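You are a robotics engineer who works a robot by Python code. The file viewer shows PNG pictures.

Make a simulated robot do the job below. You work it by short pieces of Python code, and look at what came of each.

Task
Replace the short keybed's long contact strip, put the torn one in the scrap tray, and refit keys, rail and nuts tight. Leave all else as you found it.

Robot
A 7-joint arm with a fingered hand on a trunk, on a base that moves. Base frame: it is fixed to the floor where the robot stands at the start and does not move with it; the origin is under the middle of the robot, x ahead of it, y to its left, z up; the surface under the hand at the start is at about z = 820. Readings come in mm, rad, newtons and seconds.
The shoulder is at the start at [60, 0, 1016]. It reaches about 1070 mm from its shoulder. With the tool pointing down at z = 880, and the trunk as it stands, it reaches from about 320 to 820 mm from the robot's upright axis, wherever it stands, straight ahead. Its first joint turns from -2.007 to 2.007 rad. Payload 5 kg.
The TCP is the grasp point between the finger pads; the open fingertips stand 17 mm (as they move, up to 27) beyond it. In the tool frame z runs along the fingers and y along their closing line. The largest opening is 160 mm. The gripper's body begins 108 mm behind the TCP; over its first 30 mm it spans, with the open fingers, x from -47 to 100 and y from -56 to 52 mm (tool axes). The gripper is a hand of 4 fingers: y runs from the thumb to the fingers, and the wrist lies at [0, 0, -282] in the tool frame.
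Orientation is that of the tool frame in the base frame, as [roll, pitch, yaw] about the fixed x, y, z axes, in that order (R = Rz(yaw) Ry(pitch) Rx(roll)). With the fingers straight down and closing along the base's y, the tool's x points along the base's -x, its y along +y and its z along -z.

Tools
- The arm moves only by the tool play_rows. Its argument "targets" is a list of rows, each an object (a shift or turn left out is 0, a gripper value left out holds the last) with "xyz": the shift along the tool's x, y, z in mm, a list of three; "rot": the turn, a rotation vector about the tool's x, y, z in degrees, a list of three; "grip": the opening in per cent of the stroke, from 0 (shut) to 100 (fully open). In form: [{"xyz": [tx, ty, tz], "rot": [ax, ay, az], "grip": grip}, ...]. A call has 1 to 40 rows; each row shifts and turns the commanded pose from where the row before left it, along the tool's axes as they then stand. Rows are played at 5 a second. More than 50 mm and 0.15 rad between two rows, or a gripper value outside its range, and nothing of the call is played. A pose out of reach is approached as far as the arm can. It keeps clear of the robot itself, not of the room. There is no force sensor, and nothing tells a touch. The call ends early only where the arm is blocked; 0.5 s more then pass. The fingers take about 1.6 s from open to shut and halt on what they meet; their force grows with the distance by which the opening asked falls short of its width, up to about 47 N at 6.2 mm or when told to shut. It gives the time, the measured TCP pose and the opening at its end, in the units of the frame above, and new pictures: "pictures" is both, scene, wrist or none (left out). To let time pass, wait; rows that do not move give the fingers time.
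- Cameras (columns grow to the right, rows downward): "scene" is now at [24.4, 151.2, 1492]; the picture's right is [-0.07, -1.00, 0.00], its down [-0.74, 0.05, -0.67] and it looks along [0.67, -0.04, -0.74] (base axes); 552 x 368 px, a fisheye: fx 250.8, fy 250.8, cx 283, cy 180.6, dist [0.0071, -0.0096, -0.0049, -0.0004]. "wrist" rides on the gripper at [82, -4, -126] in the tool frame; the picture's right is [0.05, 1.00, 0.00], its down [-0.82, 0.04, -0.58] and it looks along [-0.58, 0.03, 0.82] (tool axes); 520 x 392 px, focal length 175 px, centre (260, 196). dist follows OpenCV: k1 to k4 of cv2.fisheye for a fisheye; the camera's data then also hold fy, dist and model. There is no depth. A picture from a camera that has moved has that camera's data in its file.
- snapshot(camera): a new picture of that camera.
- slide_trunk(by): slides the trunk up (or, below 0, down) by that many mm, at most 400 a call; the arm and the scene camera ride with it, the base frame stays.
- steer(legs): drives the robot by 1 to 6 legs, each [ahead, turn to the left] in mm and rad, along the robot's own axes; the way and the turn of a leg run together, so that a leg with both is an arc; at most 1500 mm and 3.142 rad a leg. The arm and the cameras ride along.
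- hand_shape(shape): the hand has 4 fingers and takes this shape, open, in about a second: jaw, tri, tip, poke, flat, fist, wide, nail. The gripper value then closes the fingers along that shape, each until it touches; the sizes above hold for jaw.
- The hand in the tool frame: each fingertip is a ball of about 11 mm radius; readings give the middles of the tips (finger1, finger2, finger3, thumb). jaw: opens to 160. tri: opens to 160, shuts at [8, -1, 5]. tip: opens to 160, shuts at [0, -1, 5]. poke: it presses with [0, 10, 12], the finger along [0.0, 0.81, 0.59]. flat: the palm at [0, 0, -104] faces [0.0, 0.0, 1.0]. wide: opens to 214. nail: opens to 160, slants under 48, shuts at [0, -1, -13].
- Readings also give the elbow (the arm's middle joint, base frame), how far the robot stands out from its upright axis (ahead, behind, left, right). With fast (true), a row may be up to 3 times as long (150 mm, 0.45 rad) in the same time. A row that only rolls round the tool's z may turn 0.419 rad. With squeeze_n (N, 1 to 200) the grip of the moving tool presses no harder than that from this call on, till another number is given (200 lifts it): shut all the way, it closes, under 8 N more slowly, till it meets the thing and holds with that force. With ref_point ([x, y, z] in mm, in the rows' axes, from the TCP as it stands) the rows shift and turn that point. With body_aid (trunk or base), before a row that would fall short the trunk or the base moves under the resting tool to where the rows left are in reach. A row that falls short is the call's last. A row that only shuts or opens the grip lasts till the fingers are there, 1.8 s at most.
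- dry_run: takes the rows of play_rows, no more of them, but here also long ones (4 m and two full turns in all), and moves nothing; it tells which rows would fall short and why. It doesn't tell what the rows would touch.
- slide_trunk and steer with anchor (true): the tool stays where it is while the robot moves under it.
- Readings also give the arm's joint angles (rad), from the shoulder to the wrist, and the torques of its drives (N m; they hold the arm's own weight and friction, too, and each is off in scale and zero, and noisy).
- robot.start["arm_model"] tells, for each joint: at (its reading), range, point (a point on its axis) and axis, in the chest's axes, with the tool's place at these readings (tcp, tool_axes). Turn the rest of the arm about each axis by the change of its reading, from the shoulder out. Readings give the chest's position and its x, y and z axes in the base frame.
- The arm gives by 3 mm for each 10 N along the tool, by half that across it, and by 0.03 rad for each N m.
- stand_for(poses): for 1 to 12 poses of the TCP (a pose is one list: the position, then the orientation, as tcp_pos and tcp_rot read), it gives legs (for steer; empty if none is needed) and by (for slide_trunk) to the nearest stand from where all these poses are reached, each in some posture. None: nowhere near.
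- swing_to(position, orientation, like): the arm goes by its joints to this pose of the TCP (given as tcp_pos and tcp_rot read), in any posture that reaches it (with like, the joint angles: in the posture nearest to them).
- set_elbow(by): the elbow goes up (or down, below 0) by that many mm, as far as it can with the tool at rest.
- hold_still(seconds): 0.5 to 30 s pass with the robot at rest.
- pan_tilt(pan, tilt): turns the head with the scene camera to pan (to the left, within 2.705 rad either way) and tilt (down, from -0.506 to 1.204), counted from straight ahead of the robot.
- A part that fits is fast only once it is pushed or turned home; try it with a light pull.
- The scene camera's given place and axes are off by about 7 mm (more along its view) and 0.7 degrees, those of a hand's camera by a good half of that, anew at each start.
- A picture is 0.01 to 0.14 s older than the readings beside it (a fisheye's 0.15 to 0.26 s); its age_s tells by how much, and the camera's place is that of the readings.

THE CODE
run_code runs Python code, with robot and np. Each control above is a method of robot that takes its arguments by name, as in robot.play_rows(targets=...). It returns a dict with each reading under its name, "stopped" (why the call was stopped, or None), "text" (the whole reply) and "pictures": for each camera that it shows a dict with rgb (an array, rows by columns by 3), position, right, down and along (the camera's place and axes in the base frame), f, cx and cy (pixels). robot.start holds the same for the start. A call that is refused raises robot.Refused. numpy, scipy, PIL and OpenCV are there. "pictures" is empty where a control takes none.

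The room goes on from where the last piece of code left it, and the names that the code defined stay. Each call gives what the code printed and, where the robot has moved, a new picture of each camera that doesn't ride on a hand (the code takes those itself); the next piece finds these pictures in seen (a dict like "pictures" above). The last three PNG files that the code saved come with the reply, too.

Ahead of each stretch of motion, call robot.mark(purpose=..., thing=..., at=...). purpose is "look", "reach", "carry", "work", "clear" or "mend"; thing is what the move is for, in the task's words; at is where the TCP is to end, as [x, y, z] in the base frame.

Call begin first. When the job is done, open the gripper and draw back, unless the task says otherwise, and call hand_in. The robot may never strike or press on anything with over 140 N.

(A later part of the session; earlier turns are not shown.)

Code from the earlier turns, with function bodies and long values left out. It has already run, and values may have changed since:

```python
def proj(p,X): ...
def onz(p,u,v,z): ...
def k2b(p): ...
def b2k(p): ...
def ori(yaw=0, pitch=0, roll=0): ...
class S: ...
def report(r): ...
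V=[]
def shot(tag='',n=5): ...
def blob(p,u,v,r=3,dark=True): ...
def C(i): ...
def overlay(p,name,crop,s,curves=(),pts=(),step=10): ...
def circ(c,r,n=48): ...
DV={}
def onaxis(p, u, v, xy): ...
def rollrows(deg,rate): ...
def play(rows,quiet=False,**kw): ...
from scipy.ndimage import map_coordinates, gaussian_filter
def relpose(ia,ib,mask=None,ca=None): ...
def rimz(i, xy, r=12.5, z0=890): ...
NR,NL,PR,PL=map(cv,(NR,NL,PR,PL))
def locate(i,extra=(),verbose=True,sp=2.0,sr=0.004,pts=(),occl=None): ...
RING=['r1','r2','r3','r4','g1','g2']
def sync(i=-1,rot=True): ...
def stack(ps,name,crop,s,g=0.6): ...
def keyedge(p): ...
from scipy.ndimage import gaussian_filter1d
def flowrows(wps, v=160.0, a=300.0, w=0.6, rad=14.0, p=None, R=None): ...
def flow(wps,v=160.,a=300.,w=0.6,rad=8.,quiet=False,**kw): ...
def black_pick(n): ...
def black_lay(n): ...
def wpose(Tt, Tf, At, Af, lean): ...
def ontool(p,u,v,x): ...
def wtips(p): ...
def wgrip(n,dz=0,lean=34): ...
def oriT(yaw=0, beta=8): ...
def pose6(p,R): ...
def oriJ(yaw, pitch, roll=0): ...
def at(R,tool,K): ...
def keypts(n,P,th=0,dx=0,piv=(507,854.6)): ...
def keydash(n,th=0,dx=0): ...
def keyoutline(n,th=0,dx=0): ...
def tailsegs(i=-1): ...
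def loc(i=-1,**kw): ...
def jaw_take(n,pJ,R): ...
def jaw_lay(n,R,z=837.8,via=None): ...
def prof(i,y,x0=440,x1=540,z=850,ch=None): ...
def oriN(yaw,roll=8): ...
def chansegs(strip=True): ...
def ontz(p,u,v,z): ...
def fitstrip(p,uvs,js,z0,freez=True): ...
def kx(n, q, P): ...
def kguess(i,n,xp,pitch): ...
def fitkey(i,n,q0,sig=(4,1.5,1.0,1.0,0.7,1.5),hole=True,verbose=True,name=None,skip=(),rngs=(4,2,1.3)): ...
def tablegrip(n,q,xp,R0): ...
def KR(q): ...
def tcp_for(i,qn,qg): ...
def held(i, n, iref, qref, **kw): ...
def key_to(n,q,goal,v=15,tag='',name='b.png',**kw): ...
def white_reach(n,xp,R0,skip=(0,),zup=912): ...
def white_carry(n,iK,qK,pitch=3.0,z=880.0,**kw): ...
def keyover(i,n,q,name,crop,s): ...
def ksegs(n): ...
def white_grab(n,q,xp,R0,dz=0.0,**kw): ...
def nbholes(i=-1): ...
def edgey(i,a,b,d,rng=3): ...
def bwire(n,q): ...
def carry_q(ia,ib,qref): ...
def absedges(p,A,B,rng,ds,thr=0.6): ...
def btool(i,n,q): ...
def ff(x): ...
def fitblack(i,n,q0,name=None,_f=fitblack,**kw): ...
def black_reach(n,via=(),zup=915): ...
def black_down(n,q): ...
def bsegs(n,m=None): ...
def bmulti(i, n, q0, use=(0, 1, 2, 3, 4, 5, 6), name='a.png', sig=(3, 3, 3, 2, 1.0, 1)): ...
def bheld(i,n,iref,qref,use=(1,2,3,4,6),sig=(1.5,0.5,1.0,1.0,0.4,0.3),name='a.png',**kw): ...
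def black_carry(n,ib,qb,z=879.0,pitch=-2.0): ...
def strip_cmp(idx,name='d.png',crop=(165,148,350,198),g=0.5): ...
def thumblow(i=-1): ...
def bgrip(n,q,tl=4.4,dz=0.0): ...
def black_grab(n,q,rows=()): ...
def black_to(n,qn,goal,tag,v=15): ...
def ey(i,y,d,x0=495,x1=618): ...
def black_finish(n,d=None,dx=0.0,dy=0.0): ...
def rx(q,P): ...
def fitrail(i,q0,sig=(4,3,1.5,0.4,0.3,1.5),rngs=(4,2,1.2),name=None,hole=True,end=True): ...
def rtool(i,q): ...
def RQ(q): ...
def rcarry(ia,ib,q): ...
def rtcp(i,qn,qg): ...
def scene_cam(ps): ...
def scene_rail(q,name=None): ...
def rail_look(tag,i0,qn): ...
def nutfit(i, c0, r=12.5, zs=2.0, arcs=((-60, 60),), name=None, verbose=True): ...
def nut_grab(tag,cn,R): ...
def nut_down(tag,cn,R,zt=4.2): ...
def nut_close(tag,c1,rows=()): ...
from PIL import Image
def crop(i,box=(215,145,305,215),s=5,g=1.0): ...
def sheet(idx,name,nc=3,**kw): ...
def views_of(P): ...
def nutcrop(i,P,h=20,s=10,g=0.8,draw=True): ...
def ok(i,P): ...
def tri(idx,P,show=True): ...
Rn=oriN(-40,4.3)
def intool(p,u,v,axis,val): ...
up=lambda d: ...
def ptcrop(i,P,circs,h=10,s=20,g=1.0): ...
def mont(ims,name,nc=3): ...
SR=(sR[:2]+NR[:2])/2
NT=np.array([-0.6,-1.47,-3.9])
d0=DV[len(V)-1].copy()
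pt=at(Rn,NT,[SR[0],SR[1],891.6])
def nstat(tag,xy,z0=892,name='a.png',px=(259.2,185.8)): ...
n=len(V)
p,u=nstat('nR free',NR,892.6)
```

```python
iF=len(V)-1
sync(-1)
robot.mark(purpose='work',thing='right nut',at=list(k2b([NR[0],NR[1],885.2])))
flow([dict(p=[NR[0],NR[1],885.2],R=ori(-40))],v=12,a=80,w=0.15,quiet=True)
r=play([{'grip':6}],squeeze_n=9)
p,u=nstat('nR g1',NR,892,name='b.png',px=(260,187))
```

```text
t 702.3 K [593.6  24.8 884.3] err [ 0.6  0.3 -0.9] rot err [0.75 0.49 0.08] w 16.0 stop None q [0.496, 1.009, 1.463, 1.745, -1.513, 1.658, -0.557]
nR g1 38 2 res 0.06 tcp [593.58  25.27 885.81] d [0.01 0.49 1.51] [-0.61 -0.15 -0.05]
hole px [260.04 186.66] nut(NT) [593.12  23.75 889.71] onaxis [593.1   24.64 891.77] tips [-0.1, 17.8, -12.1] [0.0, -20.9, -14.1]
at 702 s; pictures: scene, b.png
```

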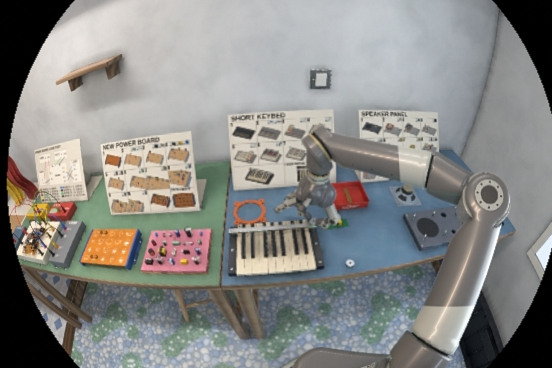

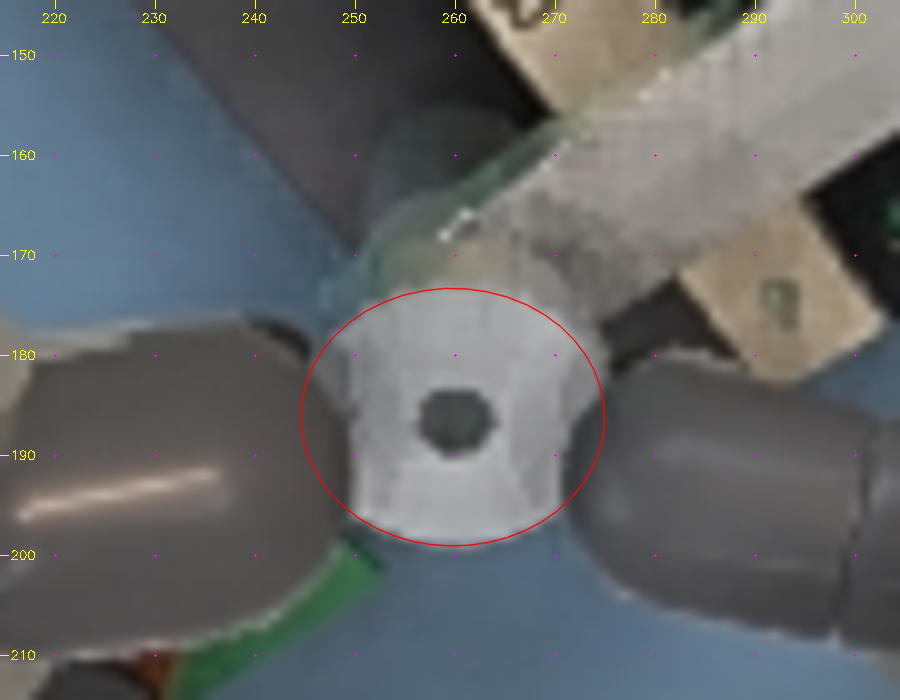

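```python
iG=len(V)-1
fw=rollrows(-205,18); fw[0]['xyz']=[0,0,0.6]
r=play(fw,squeeze_n=9)
p,u=nstat('nR s1',NR,891.3,name='b.png',px=(260,187)); print(S.last['joint torques'])
```

```text
t 705.4 K [591.9  25.1 885. ] err [-1.1  0.6  0.4] rot err [0.77 0.52 0.14] w 15.0 stop None q [0.489, 0.942, 1.401, 1.752, -1.415, 1.58, 3.018]
nR s1 180 1 res 0.1 tcp [591.64  25.67 884.43] d [-0.23  0.59 -0.57] [-0.08 -0.05 -0.05]
hole px [260.1  186.64] nut(NT) [592.75  26.79 888.34] onaxis [593.11  24.53 892.74] tips [-0.1, 17.8, -12.1] [0.0, -20.9, -14.1]
[-0.13, -22.06, 5.58, -3.62, -1.08, -0.49, 0.26]
at 705 s; pictures: scene, b.png
```

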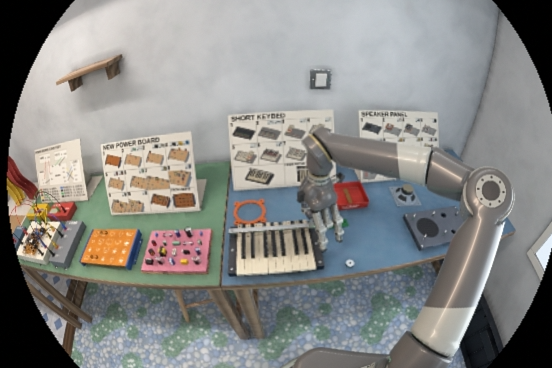

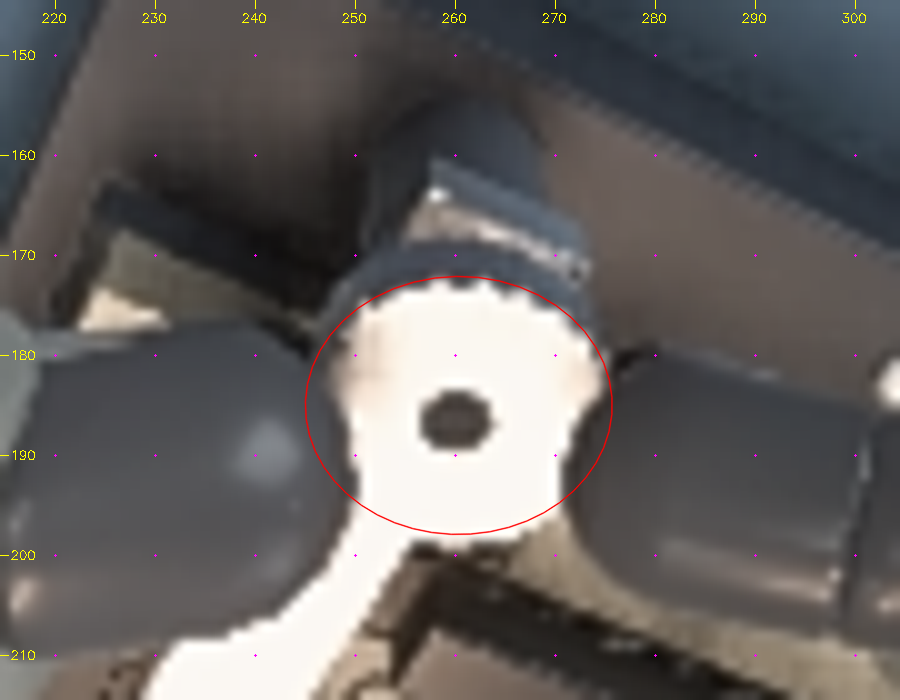

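```python
def back(deg,dxyz=(0,0,0),n=9,g=6,go_=17):
    b=rollrows(deg,22); b[0]['xyz']=[float(x) for x in S.R.T@k2b(np.array(dxyz,float))]
    r0=b[0]['rot'][2]; b[0]['rot'][2]=float(np.clip(r0,-8,8)); b[-1]['rot'][2]+=r0-b[0]['rot'][2]
    return play([{'grip':go_}]+b+[{'grip':g}],squeeze_n=n,quiet=True)
def turn(deg,dz,n=9,rate=18):
    fw=rollrows(deg,rate); fw[0]['xyz']=[0,0,-dz]; return play(fw,squeeze_n=n,quiet=True)
def height(tag,ref,xy,px=(260,186.7)):
    shot(tag,6); i=len(V)-1; locate(-1,pts=RING,verbose=False); p=C(-1); u=np.array(blob(p,*px,5)); u=np.array(blob(p,*u,5))
    a=onaxis(p,*u,xy); t1=b2k(p['tp']); d0=DV[i].copy(); rp=relpose(ref,i); p=C(i); b=onaxis(p,*u,xy); t2=b2k(p['tp'])
    print(tag,'t',S.last['time'],'px',u.round(2),'loc top',a.round(2),'tcp',t1.round(2),'| rel top',b.round(2),'tcp',t2.round(2),round(rp[1],2),'tips',S.last['fingertips'][1],S.last['fingertips'][3])
    return b[2],t2
for k in range(2):
    back(205); z,t=height('nR g',iG,NR)
    turn(-205,-0.55); report(S.last)
crop(len(V)-1,box=(215,145,305,215),s=8,g=0.8).save('a.png')
```

```text
nR g t 710.3 px [260.81 187.16] loc top [592.98  24.48 891.1 ] tcp [592.69  24.91 885.15] | rel top [593.11  24.67 891.26] tcp [593.    24.95 884.93] 0.13 tips [-0.1, 18.6, -11.1] [0.6, -22.0, -14.3]
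t 713.3 K [592.4  24.4 884.4] err [-0.6 -0.1  0.4] rot err [ 0.56  0.55 -0.15] w 17.3 stop None q [0.482, 0.935, 1.393, 1.749, -1.408, 1.58, 3.018]
nR g t 718.0 px [260.57 187.37] loc top [592.79  24.25 890.18] tcp [592.55  24.88 884.08] | rel top [593.09  24.62 890.71] tcp [593.23  24.93 883.75] 0.14 tips [-0.1, 18.6, -11.1] [-0.1, -20.2, -13.2]
t 721.1 K [591.1  24.6 883.9] err [-1.9  0.2  0.4] rot err [0.53 0.21 0.14] w 15.2 stop None q [0.483, 0.927, 1.386, 1.754, -1.396, 1.562, 3.016]
at 721 s; pictures: scene, a.png
```

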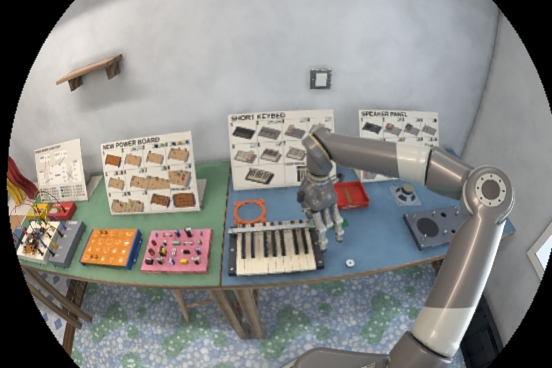

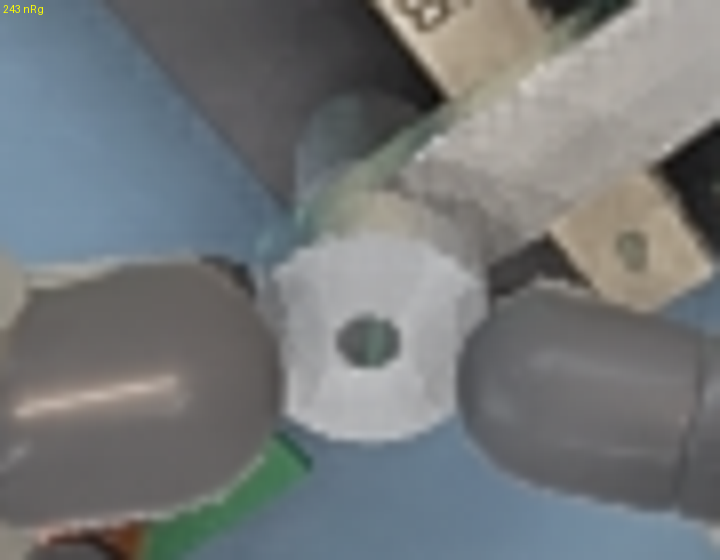

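```python
for k in range(3):
    back(205); z,t=height('nR g',iG,NR)
    turn(-205,-0.5); report(S.last); print('   tips',S.last['fingertips'][1],S.last['fingertips'][3],'tq',S.last['joint torques'][-1])
shot('nR e',6)
mont([crop(len(V)-k,box=(215,145,305,215),s=7,g=0.8) for k in (2,1)],'a.png',2)
for i in (3,4,5,6,9,10,11,12,13,14,15,16):
    p=C(i); c=proj(p,k2b([*NR[:2],889])); u=blob(p,*c,5); u=blob(p,*u,5); print(i,V[i]['tag'],i in DV,onaxis(p,*u,NR).round(2))
```

```text
nR g t 726.0 px [259.99 187.47] loc top [592.45  23.78 891.01] tcp [592.2   25.06 885.27] | rel top [593.11  24.66 890.17] tcp [593.2   25.66 883.78] 0.11 tips [0.6, 18.9, -12.3] [-0.3, -22.1, -14.4]
t 729.0 K [590.6  24.3 882.7] err [-2.3 -0.2 -0.3] rot err [ 0.8   0.73 -0.03] w 16.3 stop None q [0.482, 0.927, 1.382, 1.747, -1.389, 1.569, 3.009]
   tips [0.6, 18.9, -12.3] [-0.3, -22.1, -14.4] tq 0.14
nR g t 733.7 px [260.53 187.09] loc top [593.02  24.54 888.82] tcp [592.6   25.37 883.56] | rel top [593.15  24.71 889.5 ] tcp [592.98  25.33 883.66] 0.16 tips [0.4, 18.1, -12.4] [-0.1, -20.5, -13.7]
t 736.8 K [593.3  24.3 883.1] err [ 0.3 -0.2  0.6] rot err [0.77 0.65 0.14] w 14.3 stop None q [0.483, 0.935, 1.388, 1.751, -1.4, 1.569, 3.012]
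   tips [0.8, 17.9, -11.0] [-0.1, -20.5, -13.7] tq 0.24
nR g t 741.7 px [260.7  186.23] loc top [592.96  24.46 888.72] tcp [593.1   24.67 883.49] | rel top [593.11  24.66 888.91] tcp [593.46  24.69 883.21] 0.15 tips [-0.3, 18.7, -12.6] [0.6, -21.8, -14.0]
t 744.7 K [591.5  24.8 881.5] err [-1.5  0.4 -0.5] rot err [0.82 0.55 0.02] w 17.0 stop None q [0.485, 0.937, 1.391, 1.754, -1.405, 1.567, 3.021]
   tips [-0.3, 18.7, -12.6] [0.6, -21.8, -14.0] tq 0.23
3 nutR_hover True [592.93  24.74 888.38]
4 nR-100 True [592.84  24.44 887.2 ]
5 nR-200 True [592.96  24.48 888.77]
6 nR grip True [593.    24.46 890.06]
9 nR w2 False [592.69  24.21 886.41]
10 nR t2a False [593.66  24.1  889.62]
11 nR t2b False [593.07  24.61 888.96]
12 nR t3 True [593.07  24.62 889.95]
13 nR s True [593.04  24.56 890.31]
14 nR s True [593.    24.52 890.94]
15 nR s True [593.02  24.55 891.56]
16 nR s True [592.76  24.19 892.95]
at 745 s; pictures: scene, a.png
```

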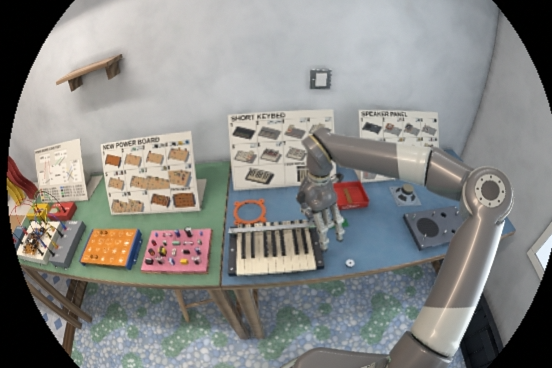

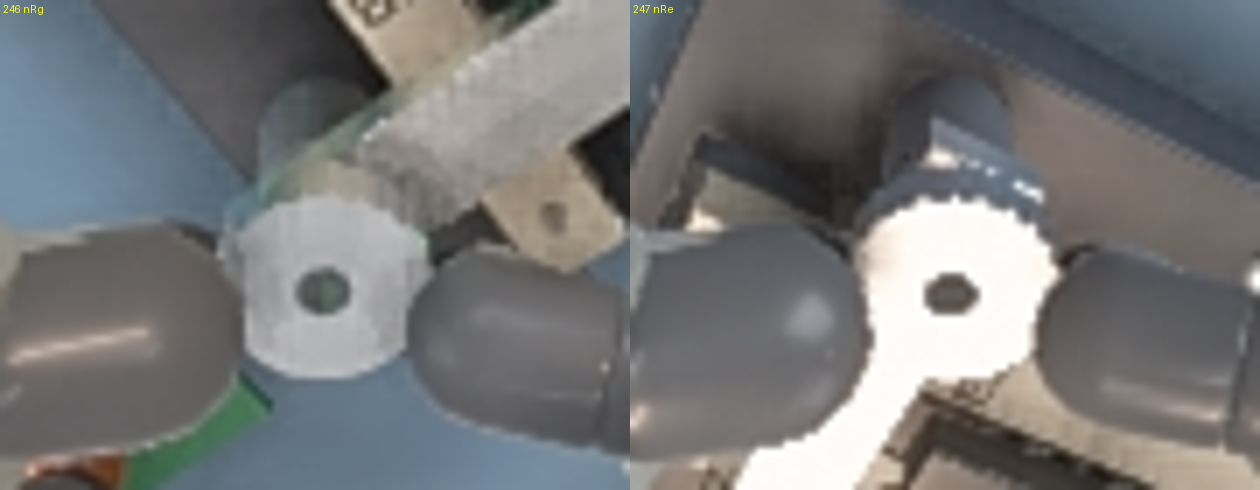

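```python
back(205,(0,0,-0.5)); z,t=height('nR g',iG,NR); print(S.last['joint torques'])
turn(-100,-0.2); report(S.last); print('   tips',S.last['fingertips'][1],S.last['fingertips'][3],'tq',S.last['joint torques'][-1])
shot('nR e',6)
mont([crop(len(V)-k,box=(215,145,305,215),s=7,g=0.8) for k in (2,1)],'a.png',2)
```

```text
nR g t 749.4 px [260.53 187.  ] loc top [593.04  24.56 888.04] tcp [593.02  25.07 882.08] | rel top [593.14  24.7  888.29] tcp [593.3   25.07 881.92] 0.18 tips [-0.4, 17.9, -12.0] [-0.3, -21.1, -14.0]
[-0.27, -22.7, 6.75, -2.94, 0.14, 0.24, 0.21]
t 751.3 K [593.   24.4 881.1] err [ 0.1  0.  -0.2] rot err [0.69 0.66 0.27] w 15.7 stop None q [0.494, 0.99, 1.436, 1.751, -1.478, 1.625, 1.183]
   tips [-0.4, 17.9, -12.0] [-0.3, -21.1, -14.0] tq 0.32
at 751 s; pictures: scene, a.png
```

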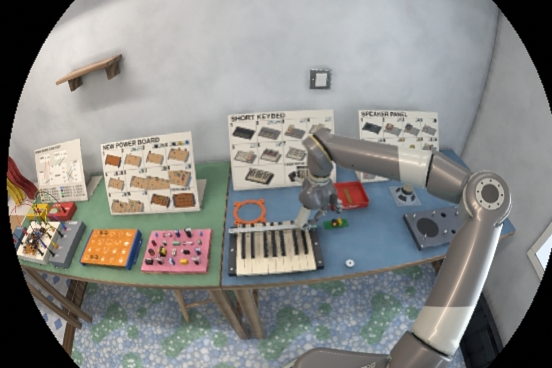

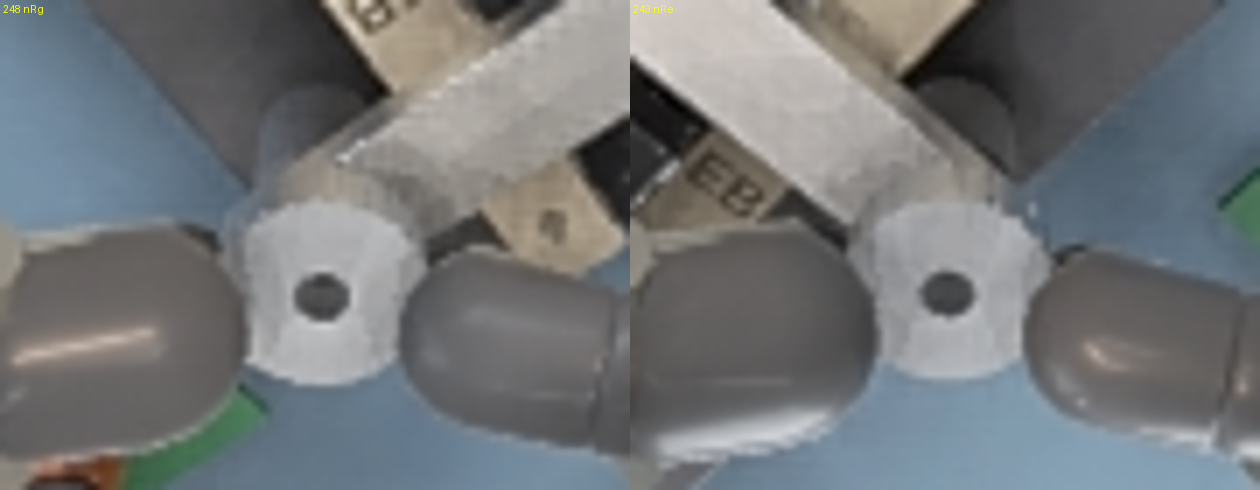

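```python
turn(-105,-0.2); report(S.last); print('   tips',S.last['fingertips'][1],S.last['fingertips'][3],'tq',S.last['joint torques'][-1])
shot('nR e',6)
back(205); z,t=height('nR g',iG,NR); print(S.last['joint torques'])
mont([crop(len(V)-k,box=(215,145,305,215),s=7,g=0.8) for k in (2,1)],'a.png',2)
```

```text
t 753.1 K [592.   25.7 882.2] err [-1.   1.2  1.1] rot err [0.54 0.61 0.08] w 15.7 stop None q [0.482, 0.935, 1.386, 1.754, -1.405, 1.566, 3.021]
   tips [-0.4, 17.9, -12.0] [-0.3, -21.1, -14.0] tq 0.19
nR g t 758.2 px [261.88 186.61] loc top [593.    24.52 887.44] tcp [592.28  24.16 882.14] | rel top [593.11  24.67 887.82] tcp [592.61  24.13 882.04] 0.18 tips [0.2, 20.0, -12.1] [-0.3, -21.1, -14.0]
[-0.41, -21.6, 7.23, -2.37, 0.09, -0.04, 0.25]
at 758 s; pictures: scene, a.png
```

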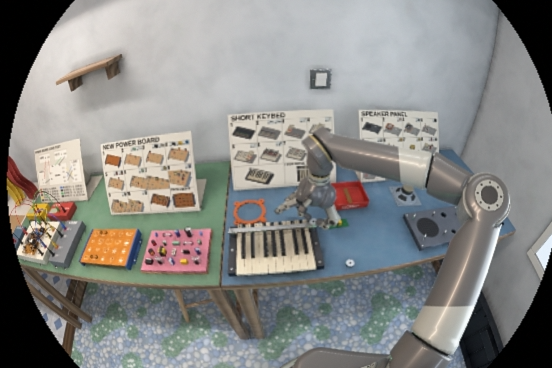

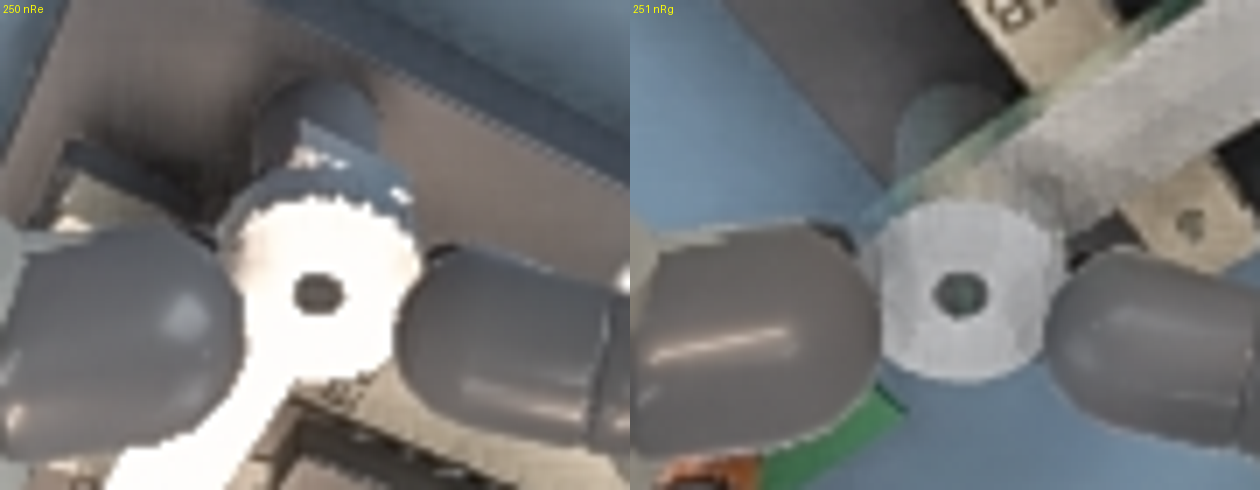

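```python
def tstat(): 
    report(S.last); print('   tips',S.last['fingertips'][1],S.last['fingertips'][3],'tq',S.last['joint torques'][-1])
turn(-110,-0.2); tstat(); shot('nR e',6)
turn(-95,-0.1); tstat(); shot('nR e',6)
mont([crop(len(V)-k,box=(215,145,305,215),s=7,g=0.8) for k in (2,1)],'a.png',2)
```

```text
t 760.2 K [593.2  24.1 881.8] err [ 0.3 -0.4  0.9] rot err [0.56 0.59 0.3 ] w 17.3 stop None q [0.489, 0.979, 1.426, 1.751, -1.466, 1.613, 1.36]
   tips [-0.2, 18.7, -12.3] [-0.3, -21.1, -14.0] tq 0.33
t 762.0 K [593.4  24.7 881. ] err [0.5 0.3 0.2] rot err [0.82 0.55 0.37] w 17.4 stop None q [0.478, 0.925, 1.374, 1.751, -1.386, 1.552, 3.009]
   tips [-0.2, 18.7, -12.3] [0.2, -19.4, -14.2] tq 0.39
at 762 s; pictures: scene, a.png
```

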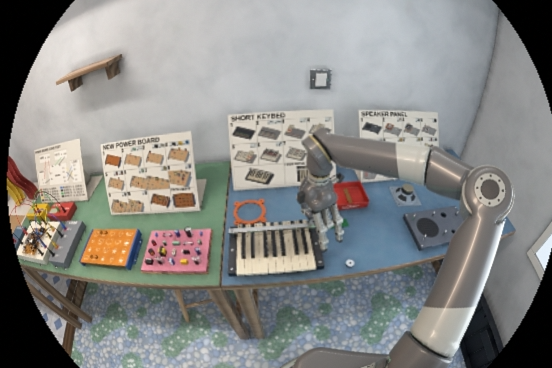

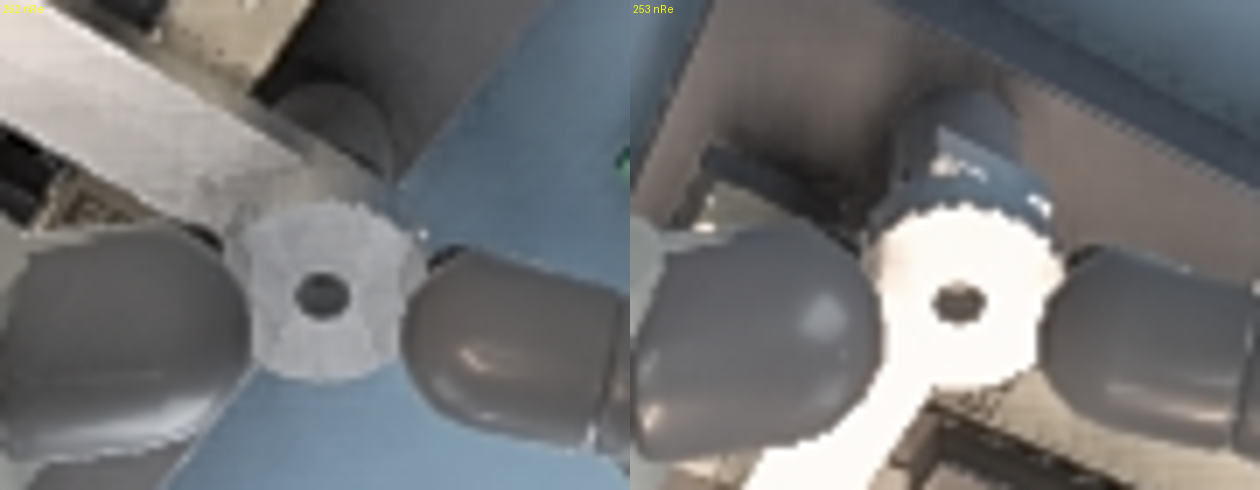

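```python
robot.mark(purpose='work',thing='right nut',at=list(k2b([NR[0],NR[1],871])))
b=rollrows(150,22)
b=[{'rot':[0,0,-9.0]}]+[{'rot':[0,0,-22.0]}]*6+[{'rot':[0,0,-8.0],'xyz':[0,0,1.0]},{'rot':[0,0,-8.0],'xyz':[0,0,2.5]},{'rot':[0,0,-7.0],'xyz':[0,0,3.0]},{'rot':[0,0,-4.0],'xyz':[0,0,2.2]},{'rot':[0,0,-2.0],'xyz':[0,0,0.8]}]
print(sum(w['rot'][2] for w in b), b2k(S.p))
play([{'grip':22}]+b); 
shot('nR deep open',6); locate(-1,pts=RING); p=C(-1); u=blob(p,*proj(p,k2b([*NR[:2],887.5])),5); u=blob(p,*u,5); X=onaxis(p,*u,NR); print(u,X,p['tR'].T@(k2b(X)-p['tp']),S.last['fingertips'],S.last['joint torques'])
crop(len(V)-1,box=(200,130,320,230),s=8,g=0.8).save('a.png')
```

```text
-170.0 [592.94  24.44 880.8 ]
t 766.1 K [593.4  24.  871.3] err [ 0.4 -0.4  0. ] rot err [0.48 0.4  0.36] w 35.6 stop None q [0.489, 1.014, 1.438, 1.759, -1.511, 1.625, 0.068]
nR deep open 63 2 res 0.1 tcp [593.63  24.48 871.43] d [0.23 0.49 0.13] [-0.36  0.04 -0.16]
(np.float64(260.0693031522999), np.float64(193.20026850759973)) [592.94  24.44 887.17] [  0.2   -0.78 -15.73] [[30.2, 122.6, -13.3], [-0.9, 27.7, -12.3], [-29.3, 123.7, -15.3], [-0.3, -31.0, -14.2]] [-0.39, -22.56, 7.74, -3.87, 0.16, -0.17, 0.14]
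at 766 s; pictures: scene, a.png
```

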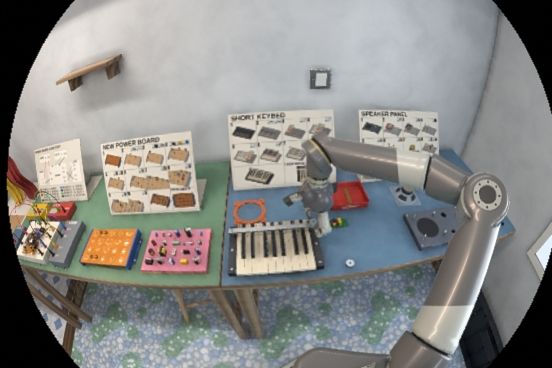

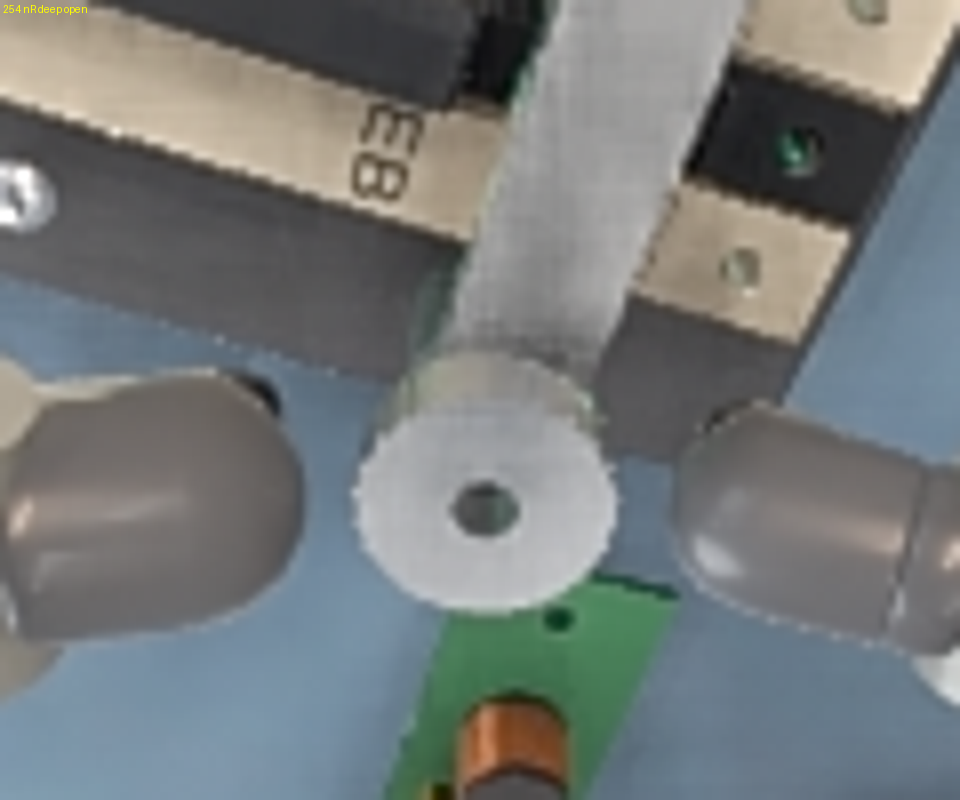

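```python
play([{'grip':6}],squeeze_n=26); tstat(); shot('nR t0',6)
play(rollrows(-30,6),squeeze_n=26,quiet=True); tstat(); shot('nR t1',6)
mont([crop(len(V)-k,box=(230,165,290,215),s=11,g=0.9) for k in (2,1)],'a.png',2)
```

```text
t 767.4 K [594.6  23.8 869.9] err [ 1.6 -0.7 -1.4] rot err [0.48 0.4  0.36] w 19.6 stop None q [0.49, 1.016, 1.438, 1.761, -1.511, 1.623, 0.07]
t 767.4 K [594.6  23.8 869.9] err [ 1.6 -0.7 -1.4] rot err [0.48 0.4  0.36] w 19.6 stop None q [0.49, 1.016, 1.438, 1.761, -1.511, 1.623, 0.07]
   tips [0.5, 18.6, -13.0] [0.4, -21.9, -15.3] tq 0.25
t 768.9 K [594.1  23.6 870. ] err [ 1.2 -0.8 -1.3] rot err [0.88 0.63 0.69] w 18.0 stop None q [0.494, 1.005, 1.431, 1.759, -1.491, 1.611, 0.581]
   tips [-0.5, 18.1, -12.5] [0.4, -21.9, -15.3] tq 0.36
at 769 s; pictures: scene, a.png
```

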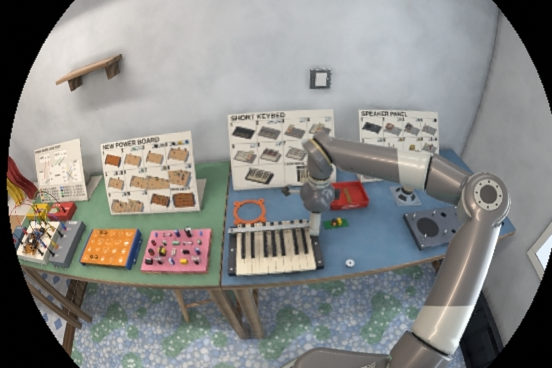

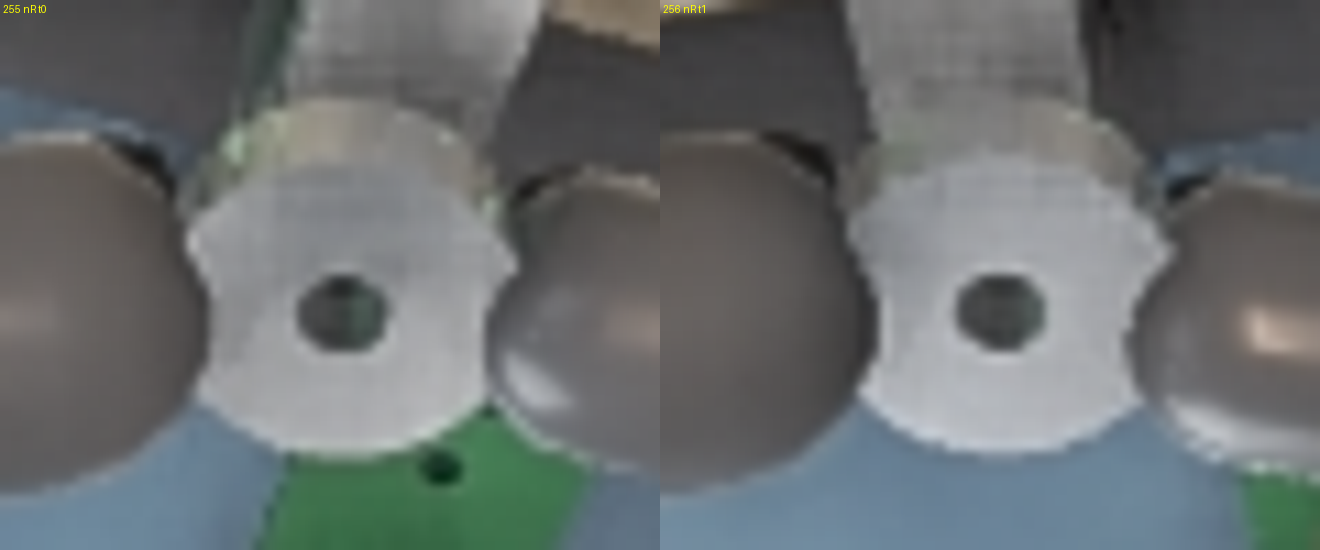

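```python
def knurl(i,xy,z0,Ns=range(20,65),arcs=((-50,50),(130,230)),verbose=True):
    p=C(i); g=p['rgb'].astype(float).mean(2)
    u=blob(p,*proj(p,k2b([*xy[:2],z0])),5); u=blob(p,*u,5); c=b2k(onz(p,*u,z0))
    d0=b2k(onz(p,u[0],u[1]+5,z0))-c; a0=np.arctan2(d0[1],d0[0]); out={}
    A=[];Y=[]
    for lo,hi in arcs:
        a=a0+np.radians(np.arange(lo,hi,0.5)); y=0
        for r in (12.0,12.5,13.0):
            uv=proj(p,k2b(c+r*np.c_[np.cos(a),np.sin(a),0*a])); y=y+map_coordinates(g,uv[:,::-1].T,order=3)/3
        y=y-gaussian_filter1d(y,16); w=np.hanning(len(a)+2)[1:-1]**0.5; A.append(a); Y.append(y*w)
    return A,Y,a0
def spec(i,xy,z0,**kw):
    A,Y,a0=knurl(i,xy,z0,**kw); Ns=np.arange(20,65)
    return Ns,np.array([[np.mean(y*np.exp(-1j*N*a)) for N in Ns] for a,y in zip(A,Y)]),a0
import matplotlib
tot=0
for i,xy,z in ((230,(689.65,17.3),835.1),(231,(689.3,18.7),835.1),(232,(689.6,19.6),835.1),(233,(690.5,19),835.1),(239,NR,891.8),(254,NR,887.3),(255,NR,887.3),(256,NR,887.3),(253,NR,887.3),(250,NR,887.8)):
    Ns,F,a0=spec(i,xy,z); m=np.abs(F.sum(0)); tot=tot+m**2; print(i,V[i]['tag'],[(int(Ns[k]),round(m[k],2)) for k in np.argsort(-m)[:4]], np.abs(F).max(1).round(2), Ns[np.abs(F).argmax(1)])
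print([(int(Ns[k]),round(tot[k],1)) for k in np.argsort(-tot)[:6]])
r=robot.snapshot(camera='wrist'); print(r.keys()); print(r['text'][:600])
```

```text
Traceback (most recent call last):
  File "code280", line 15, in <module>
    import matplotlib
ModuleNotFoundError: No module named 'matplotlib'
at 769 s; pictures: none, as the robot has not moved
```

```python
tot=0
for i,xy,z in ((230,(689.65,17.3),835.1),(231,(689.3,18.7),835.1),(232,(689.6,19.6),835.1),(233,(690.5,19),835.1),(239,NR,891.8),(254,NR,887.3),(255,NR,887.3),(256,NR,887.3),(253,NR,887.3),(250,NR,887.8)):
    Ns,F,a0=spec(i,xy,z); m=np.abs(F.sum(0)); tot=tot+m**2; print(i,V[i]['tag'],[(int(Ns[k]),float(round(m[k],2))) for k in np.argsort(-m)[:4]], np.abs(F).max(1).round(2), Ns[np.abs(F).argmax(1)])
print([(int(Ns[k]),round(tot[k],1)) for k in np.argsort(-tot)[:6]])
r=robot.snapshot(camera='wrist'); print(r.keys()); print(r['text'][:600])
```

```text
230 nR tilt rel [(24, 4.31), (26, 3.7), (22, 3.02), (27, 2.94)] [1.25 3.47] [20 25]
231 nR r open [(24, 5.11), (25, 4.74), (23, 4.33), (22, 3.87)] [0.99 4.97] [33 24]
232 nR n pre [(24, 5.29), (23, 4.85), (25, 4.62), (22, 3.99)] [0.77 5.17] [38 24]
233 nR n open [(24, 5.07), (26, 4.85), (22, 2.98), (25, 2.77)] [1.31 4.01] [25 25]
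239 nR free [(24, 3.31), (22, 2.26), (26, 2.22), (30, 2.08)] [1.63 1.73] [23 24]
254 nR deep open [(29, 1.84), (20, 1.53), (27, 1.42), (23, 1.19)] [0.98 0.94] [21 29]
255 nR t0 [(29, 1.89), (27, 1.61), (42, 1.22), (31, 1.19)] [0.94 0.99] [28 29]
256 nR t1 [(24, 1.83), (33, 1.39), (25, 1.32), (31, 1.27)] [1.14 1.15] [24 24]
253 nR e [(24, 7.25), (22, 5.87), (26, 5.64), (25, 4.6)] [2.88 5.77] [36 24]
250 nR e [(24, 10.62), (26, 9.6), (23, 8.32), (21, 6.97)] [4.47 9.  ] [20 24]
[(24, np.float64(278.3)), (26, np.float64(195.7)), (23, np.float64(143.3)), (22, np.float64(134.7)), (25, np.float64(127.2)), (21, np.float64(75.4))]
dict_keys(['stopped', 'text', 'taken', 'pictures'])
taken
at 769 s; pictures: none, as the robot has not moved
```

```python
def phase(i,xy,z0,arcs=((125,235),),N=24):
    A,Y,a0=knurl(i,xy,z0,arcs=arcs); F=sum(np.mean(y*np.exp(-1j*N*a)) for a,y in zip(A,Y))
    ang=(-np.degrees(np.angle(F))/N)%(360/N); return abs(F),ang,np.degrees(a0)
for i in range(239,len(V)):
    p=C(i); yaw=np.degrees(np.arctan2(*b2k(p['tR'][:,1])[[1,0]]))-90
    z=b2k(p['tp'])[2]+(6 if i<254 else 16); m,a,a0=phase(i,NR,z); m2,a2,_=phase(i,NR,z,arcs=((-55,55),))
    print(i,V[i]['tag'],'yaw',round(yaw,1),'amp',round(m,2),'nut angle',round(a,1),'rel hand',round((a-yaw)%15,1),'| far',round(m2,2),round(a2,1),round((a2-yaw)%15,1))
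```

```text
239 nR free yaw -39.9 amp 2.64 nut angle 12.0 rel hand 6.9 | far 1.0 12.1 7.0
240 nR g1 yaw -40.0 amp 1.6 nut angle 12.4 rel hand 7.4 | far 0.69 11.4 6.4
241 nR s1 yaw -244.9 amp 10.1 nut angle 3.1 rel hand 8.1 | far 0.69 10.9 0.9
242 nR g yaw -39.8 amp 1.68 nut angle 2.2 rel hand 12.0 | far 0.51 8.6 3.4
243 nR g yaw -40.0 amp 1.58 nut angle 10.6 rel hand 5.5 | far 1.16 8.3 3.3
244 nR g yaw -39.9 amp 1.37 nut angle 3.2 rel hand 13.0 | far 0.2 5.4 0.2
245 nR g yaw -39.7 amp 2.28 nut angle 10.8 rel hand 5.5 | far 1.69 10.2 4.9
246 nR g yaw -39.9 amp 2.34 nut angle 2.1 rel hand 11.9 | far 0.45 4.9 14.8
247 nR e yaw -245.0 amp 9.39 nut angle 11.3 rel hand 1.2 | far 2.87 12.1 2.1
248 nR g yaw -39.7 amp 1.68 nut angle 10.9 rel hand 5.6 | far 1.52 10.4 5.0
249 nR e yaw -139.7 amp 0.97 nut angle 3.2 rel hand 7.9 | far 0.33 0.6 5.4
250 nR e yaw -244.9 amp 8.91 nut angle 2.0 rel hand 6.9 | far 2.75 14.5 4.4
251 nR g yaw -39.8 amp 1.74 nut angle 3.0 rel hand 12.8 | far 0.8 5.0 14.8
252 nR e yaw -149.7 amp 1.77 nut angle 13.3 rel hand 13.0 | far 0.28 14.2 13.9
253 nR e yaw -244.6 amp 5.46 nut angle 9.2 rel hand 13.8 | far 1.3 7.1 11.8
254 nR deep open yaw -74.8 amp 0.73 nut angle 9.9 rel hand 9.6 | far 0.55 0.8 0.6
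255 nR t0 yaw -74.6 amp 0.29 nut angle 11.6 rel hand 11.2 | far 0.2 6.7 6.3
256 nR t1 yaw -104.3 amp 1.01 nut angle 8.7 rel hand 8.0 | far 1.01 5.7 5.0
at 769 s; pictures: none, as the robot has not moved
```

```python
shot('nR t1b',16)
play(rollrows(-7.5,3),squeeze_n=26,quiet=True); tstat(); shot('nR t2',16)
def ph(i,xy,z):
    p=C(i); yaw=np.degrees(np.arctan2(*b2k(p['tR'][:,1])[[1,0]]))-90
    m,a,a0=phase(i,xy,z); m2,a2,_=phase(i,xy,z,arcs=((-45,45),))
    print(i,V[i]['tag'],'yaw',round(yaw,1),'amp',round(m,2),'nut angle',round(a,1),'rel hand',round((a-yaw)%15,1),'| far',round(m2,2),round(a2,1),round((a2-yaw)%15,1))
for i in (256,257,258): ph(i,NR,887.2)
mont([crop(len(V)-k,box=(238,170,284,212),s=14,g=1.2) for k in (2,1)],'a.png',2)
```

```text
t 769.9 K [591.8  23.4 870.5] err [-1.1 -1.  -0.8] rot err [0.79 0.58 0.68] w 17.9 stop None q [0.49, 0.997, 1.424, 1.761, -1.48, 1.602, 0.714]
   tips [-0.5, 18.1, -12.5] [0.4, -21.9, -15.3] tq 0.42
256 nR t1 yaw -104.3 amp 1.22 nut angle 8.7 rel hand 8.0 | far 1.15 5.5 4.8
257 nR t1b yaw -104.3 amp 1.16 nut angle 8.7 rel hand 8.0 | far 1.12 5.5 4.8
258 nR t2 yaw -111.8 amp 2.33 nut angle 6.6 rel hand 13.4 | far 0.98 4.8 11.6
at 770 s; pictures: scene, a.png
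```

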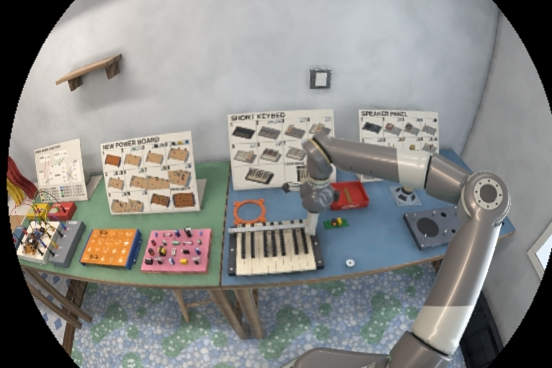

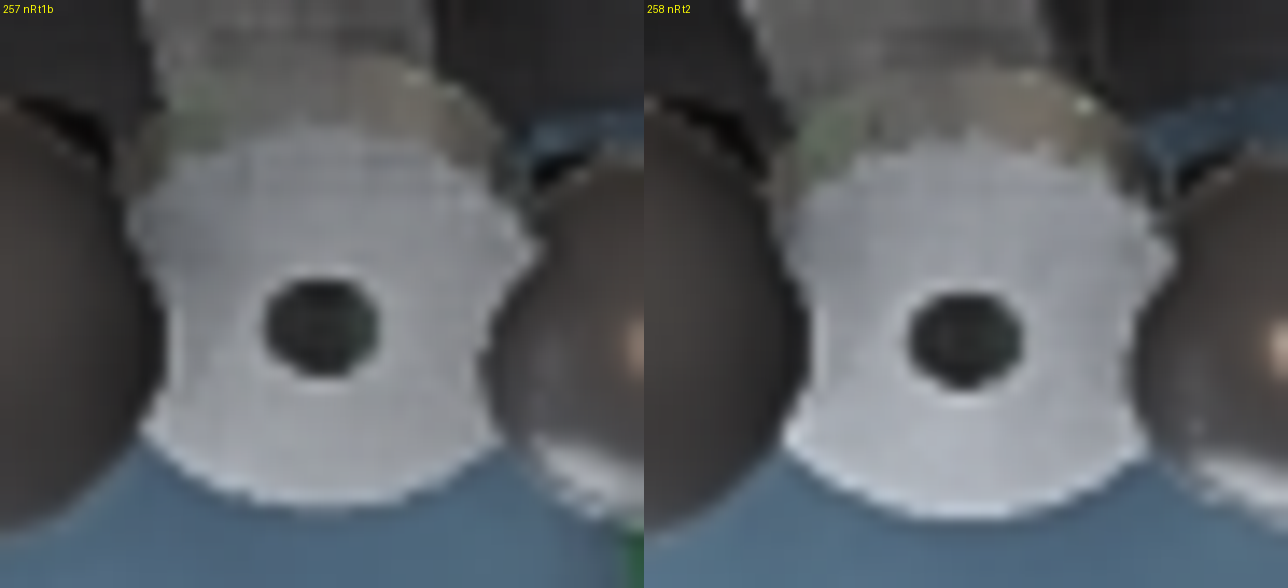

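```python
robot.mark(purpose='clear',thing='right nut',at=list(k2b([NR[0],NR[1],905])))
cl=np.array([455.3,-72.5,835.0]); RL=ori(65)
pl=at(RL,[0,-1.3,0],cl); 
play([{'grip':21}],squeeze_n=9,quiet=True)
robot.mark(purpose='reach',thing='left nut',at=list(k2b([pl[0],pl[1],829])))
p0=b2k(S.p)
flow([dict(p=[p0[0],p0[1],896],R=ori(-110),v=60),dict(p=[560,0,915],R=ori(-70),g=18),dict(p=[pl[0]+8,pl[1],905],R=ori(30)),dict(p=[pl[0],pl[1],862],R=RL,v=70),dict(p=[pl[0],pl[1],843],v=35)],v=110,a=250,w=0.7,rad=5)
shot('nL n pre',6); c1,u=nutfit(-1,cl,arcs=((-100,100),),zs=0.05); print(S.last['fingertips'])
nutfit(-1,cl,arcs=((-60,60),),zs=3)
crop(len(V)-1,box=(200,130,320,230),s=8,g=0.8).save('a.png')
Image.fromarray(np.clip(V[-1]['rgb'],0,255).astype(np.uint8)).resize((1040,784),Image.LANCZOS).save('w.png')
```

```text
t 777.6 K [454.6 -72.3 843.2] err [ 0.5 -0.4  0.2] rot err [0.35 0.76 0.29] w 29.7 stop None q [0.977, 1.077, 1.634, 2.215, -1.587, 1.588, -2.337]
nL n pre hole px [259.99 178.72] fit [455.48 -72.08 835.03] in tool [-0.61 -0.84  8.16] | at z0 [455.49 -72.07 835.  ] r 12.72 51
[[30.9, 120.8, -11.2], [0.1, 25.1, -11.8], [-30.3, 122.0, -11.9], [-0.2, -27.9, -13.7]]
nL n pre hole px [259.99 178.72] fit [454.99 -73.38 837.42] in tool [ 0.77 -0.9   5.77] | at z0 [455.49 -72.07 835.  ] r 12.73 31
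at 778 s; pictures: scene, a.png, w.png
```

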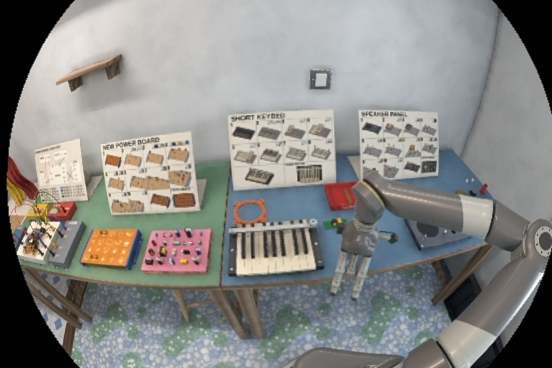

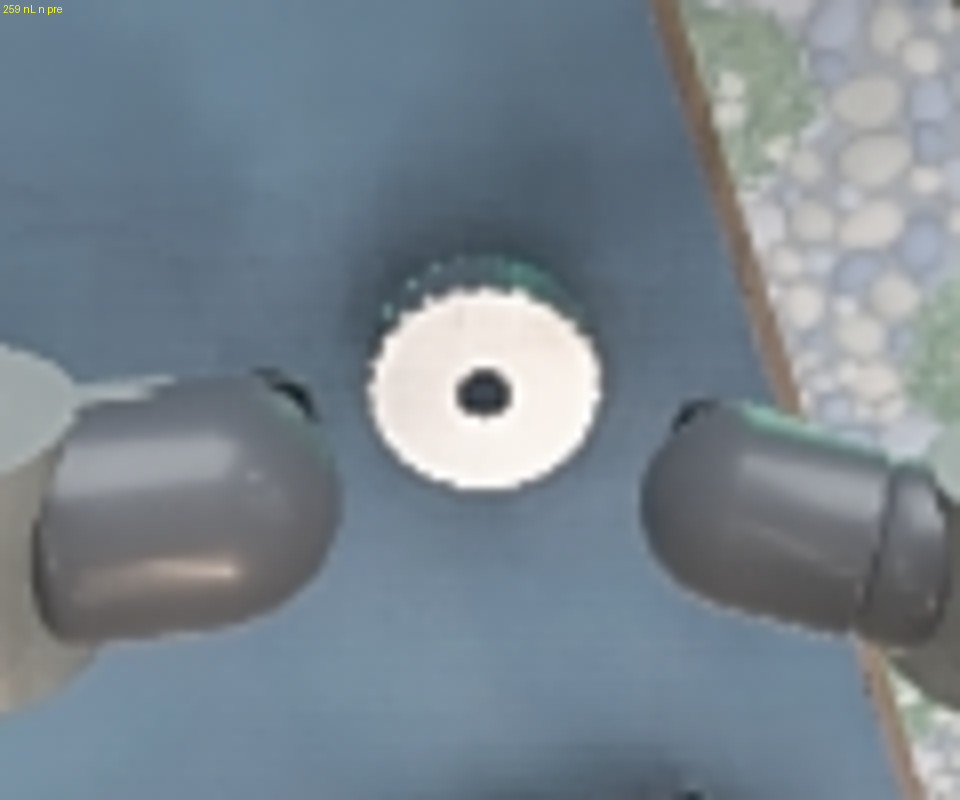

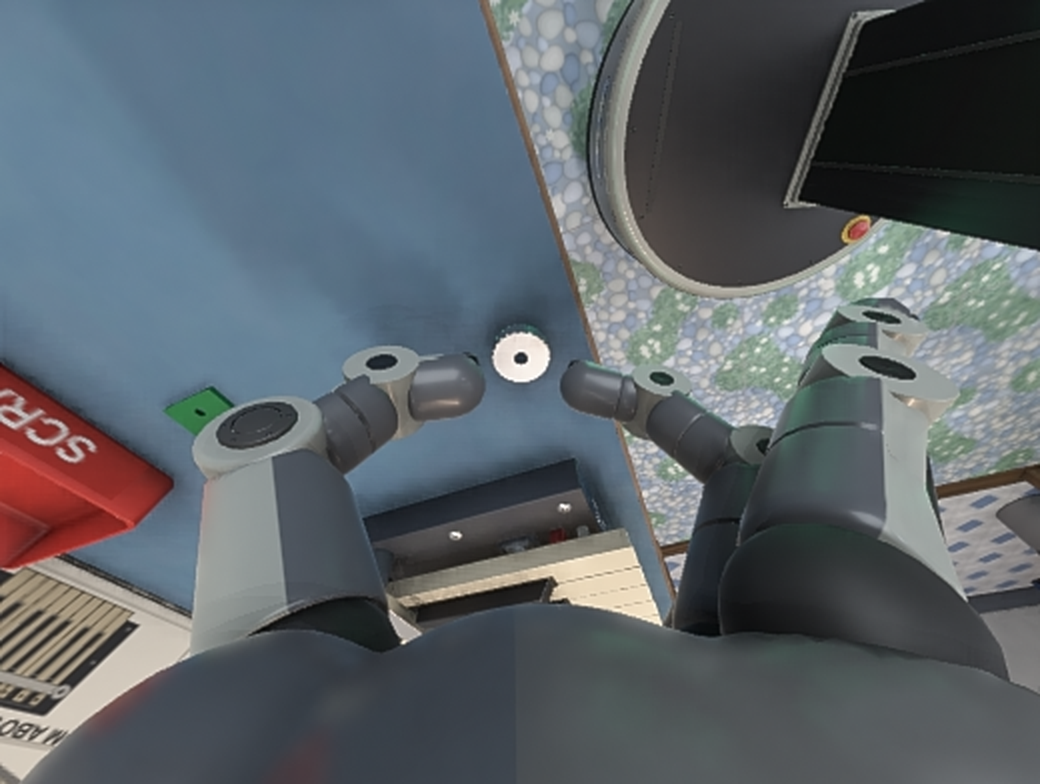

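```python
sync(-1,rot=False)
pt=at(RL,[0,-1.2,-6.3],c1); print(pt,b2k(S.p))
flow([dict(p=pt+[0,0,9],R=RL),dict(p=pt,v=16)],v=16,a=80,rad=1.5)
shot('nL n open',6); nutfit(-1,c1,arcs=((-100,100),),zs=0.05); nutfit(-1,c1,arcs=((-50,50),(130,230)),zs=3); print(S.last['fingertips'])
crop(len(V)-1,box=(200,130,320,230),s=8,g=0.8).save('a.png')
# pink board heights: earlier views near the left stud
mont([Image.fromarray(np.clip(V[i]['rgb'],0,255).astype(np.uint8)).resize((780,588),Image.LANCZOS) for i in (20,21,22,30)],'b.png',2)
```

```text
[454.39 -71.58 828.73] [454.57 -72.34 843.2 ]
t 779.1 K [453.6 -70.6 828. ] err [-0.8  1.  -0.7] rot err [0.35 0.76 0.29] w 29.7 stop None q [0.97, 1.089, 1.604, 2.229, -1.606, 1.56, -2.311]
nL n open hole px [259.   187.48] fit [455.26 -71.23 835.04] in tool [-0.12 -1.65 -7.07] | at z0 [455.26 -71.22 835.03] r 12.57 51
nL n open hole px [259.   187.48] fit [455.06 -71.73 835.89] in tool [ 0.42 -1.67 -7.91] | at z0 [455.26 -71.22 835.03] r 12.6 52
[[30.9, 120.8, -11.2], [0.1, 25.1, -11.8], [-30.3, 122.0, -11.9], [-0.2, -27.9, -13.7]]
at 779 s; pictures: scene, a.png, b.png
```

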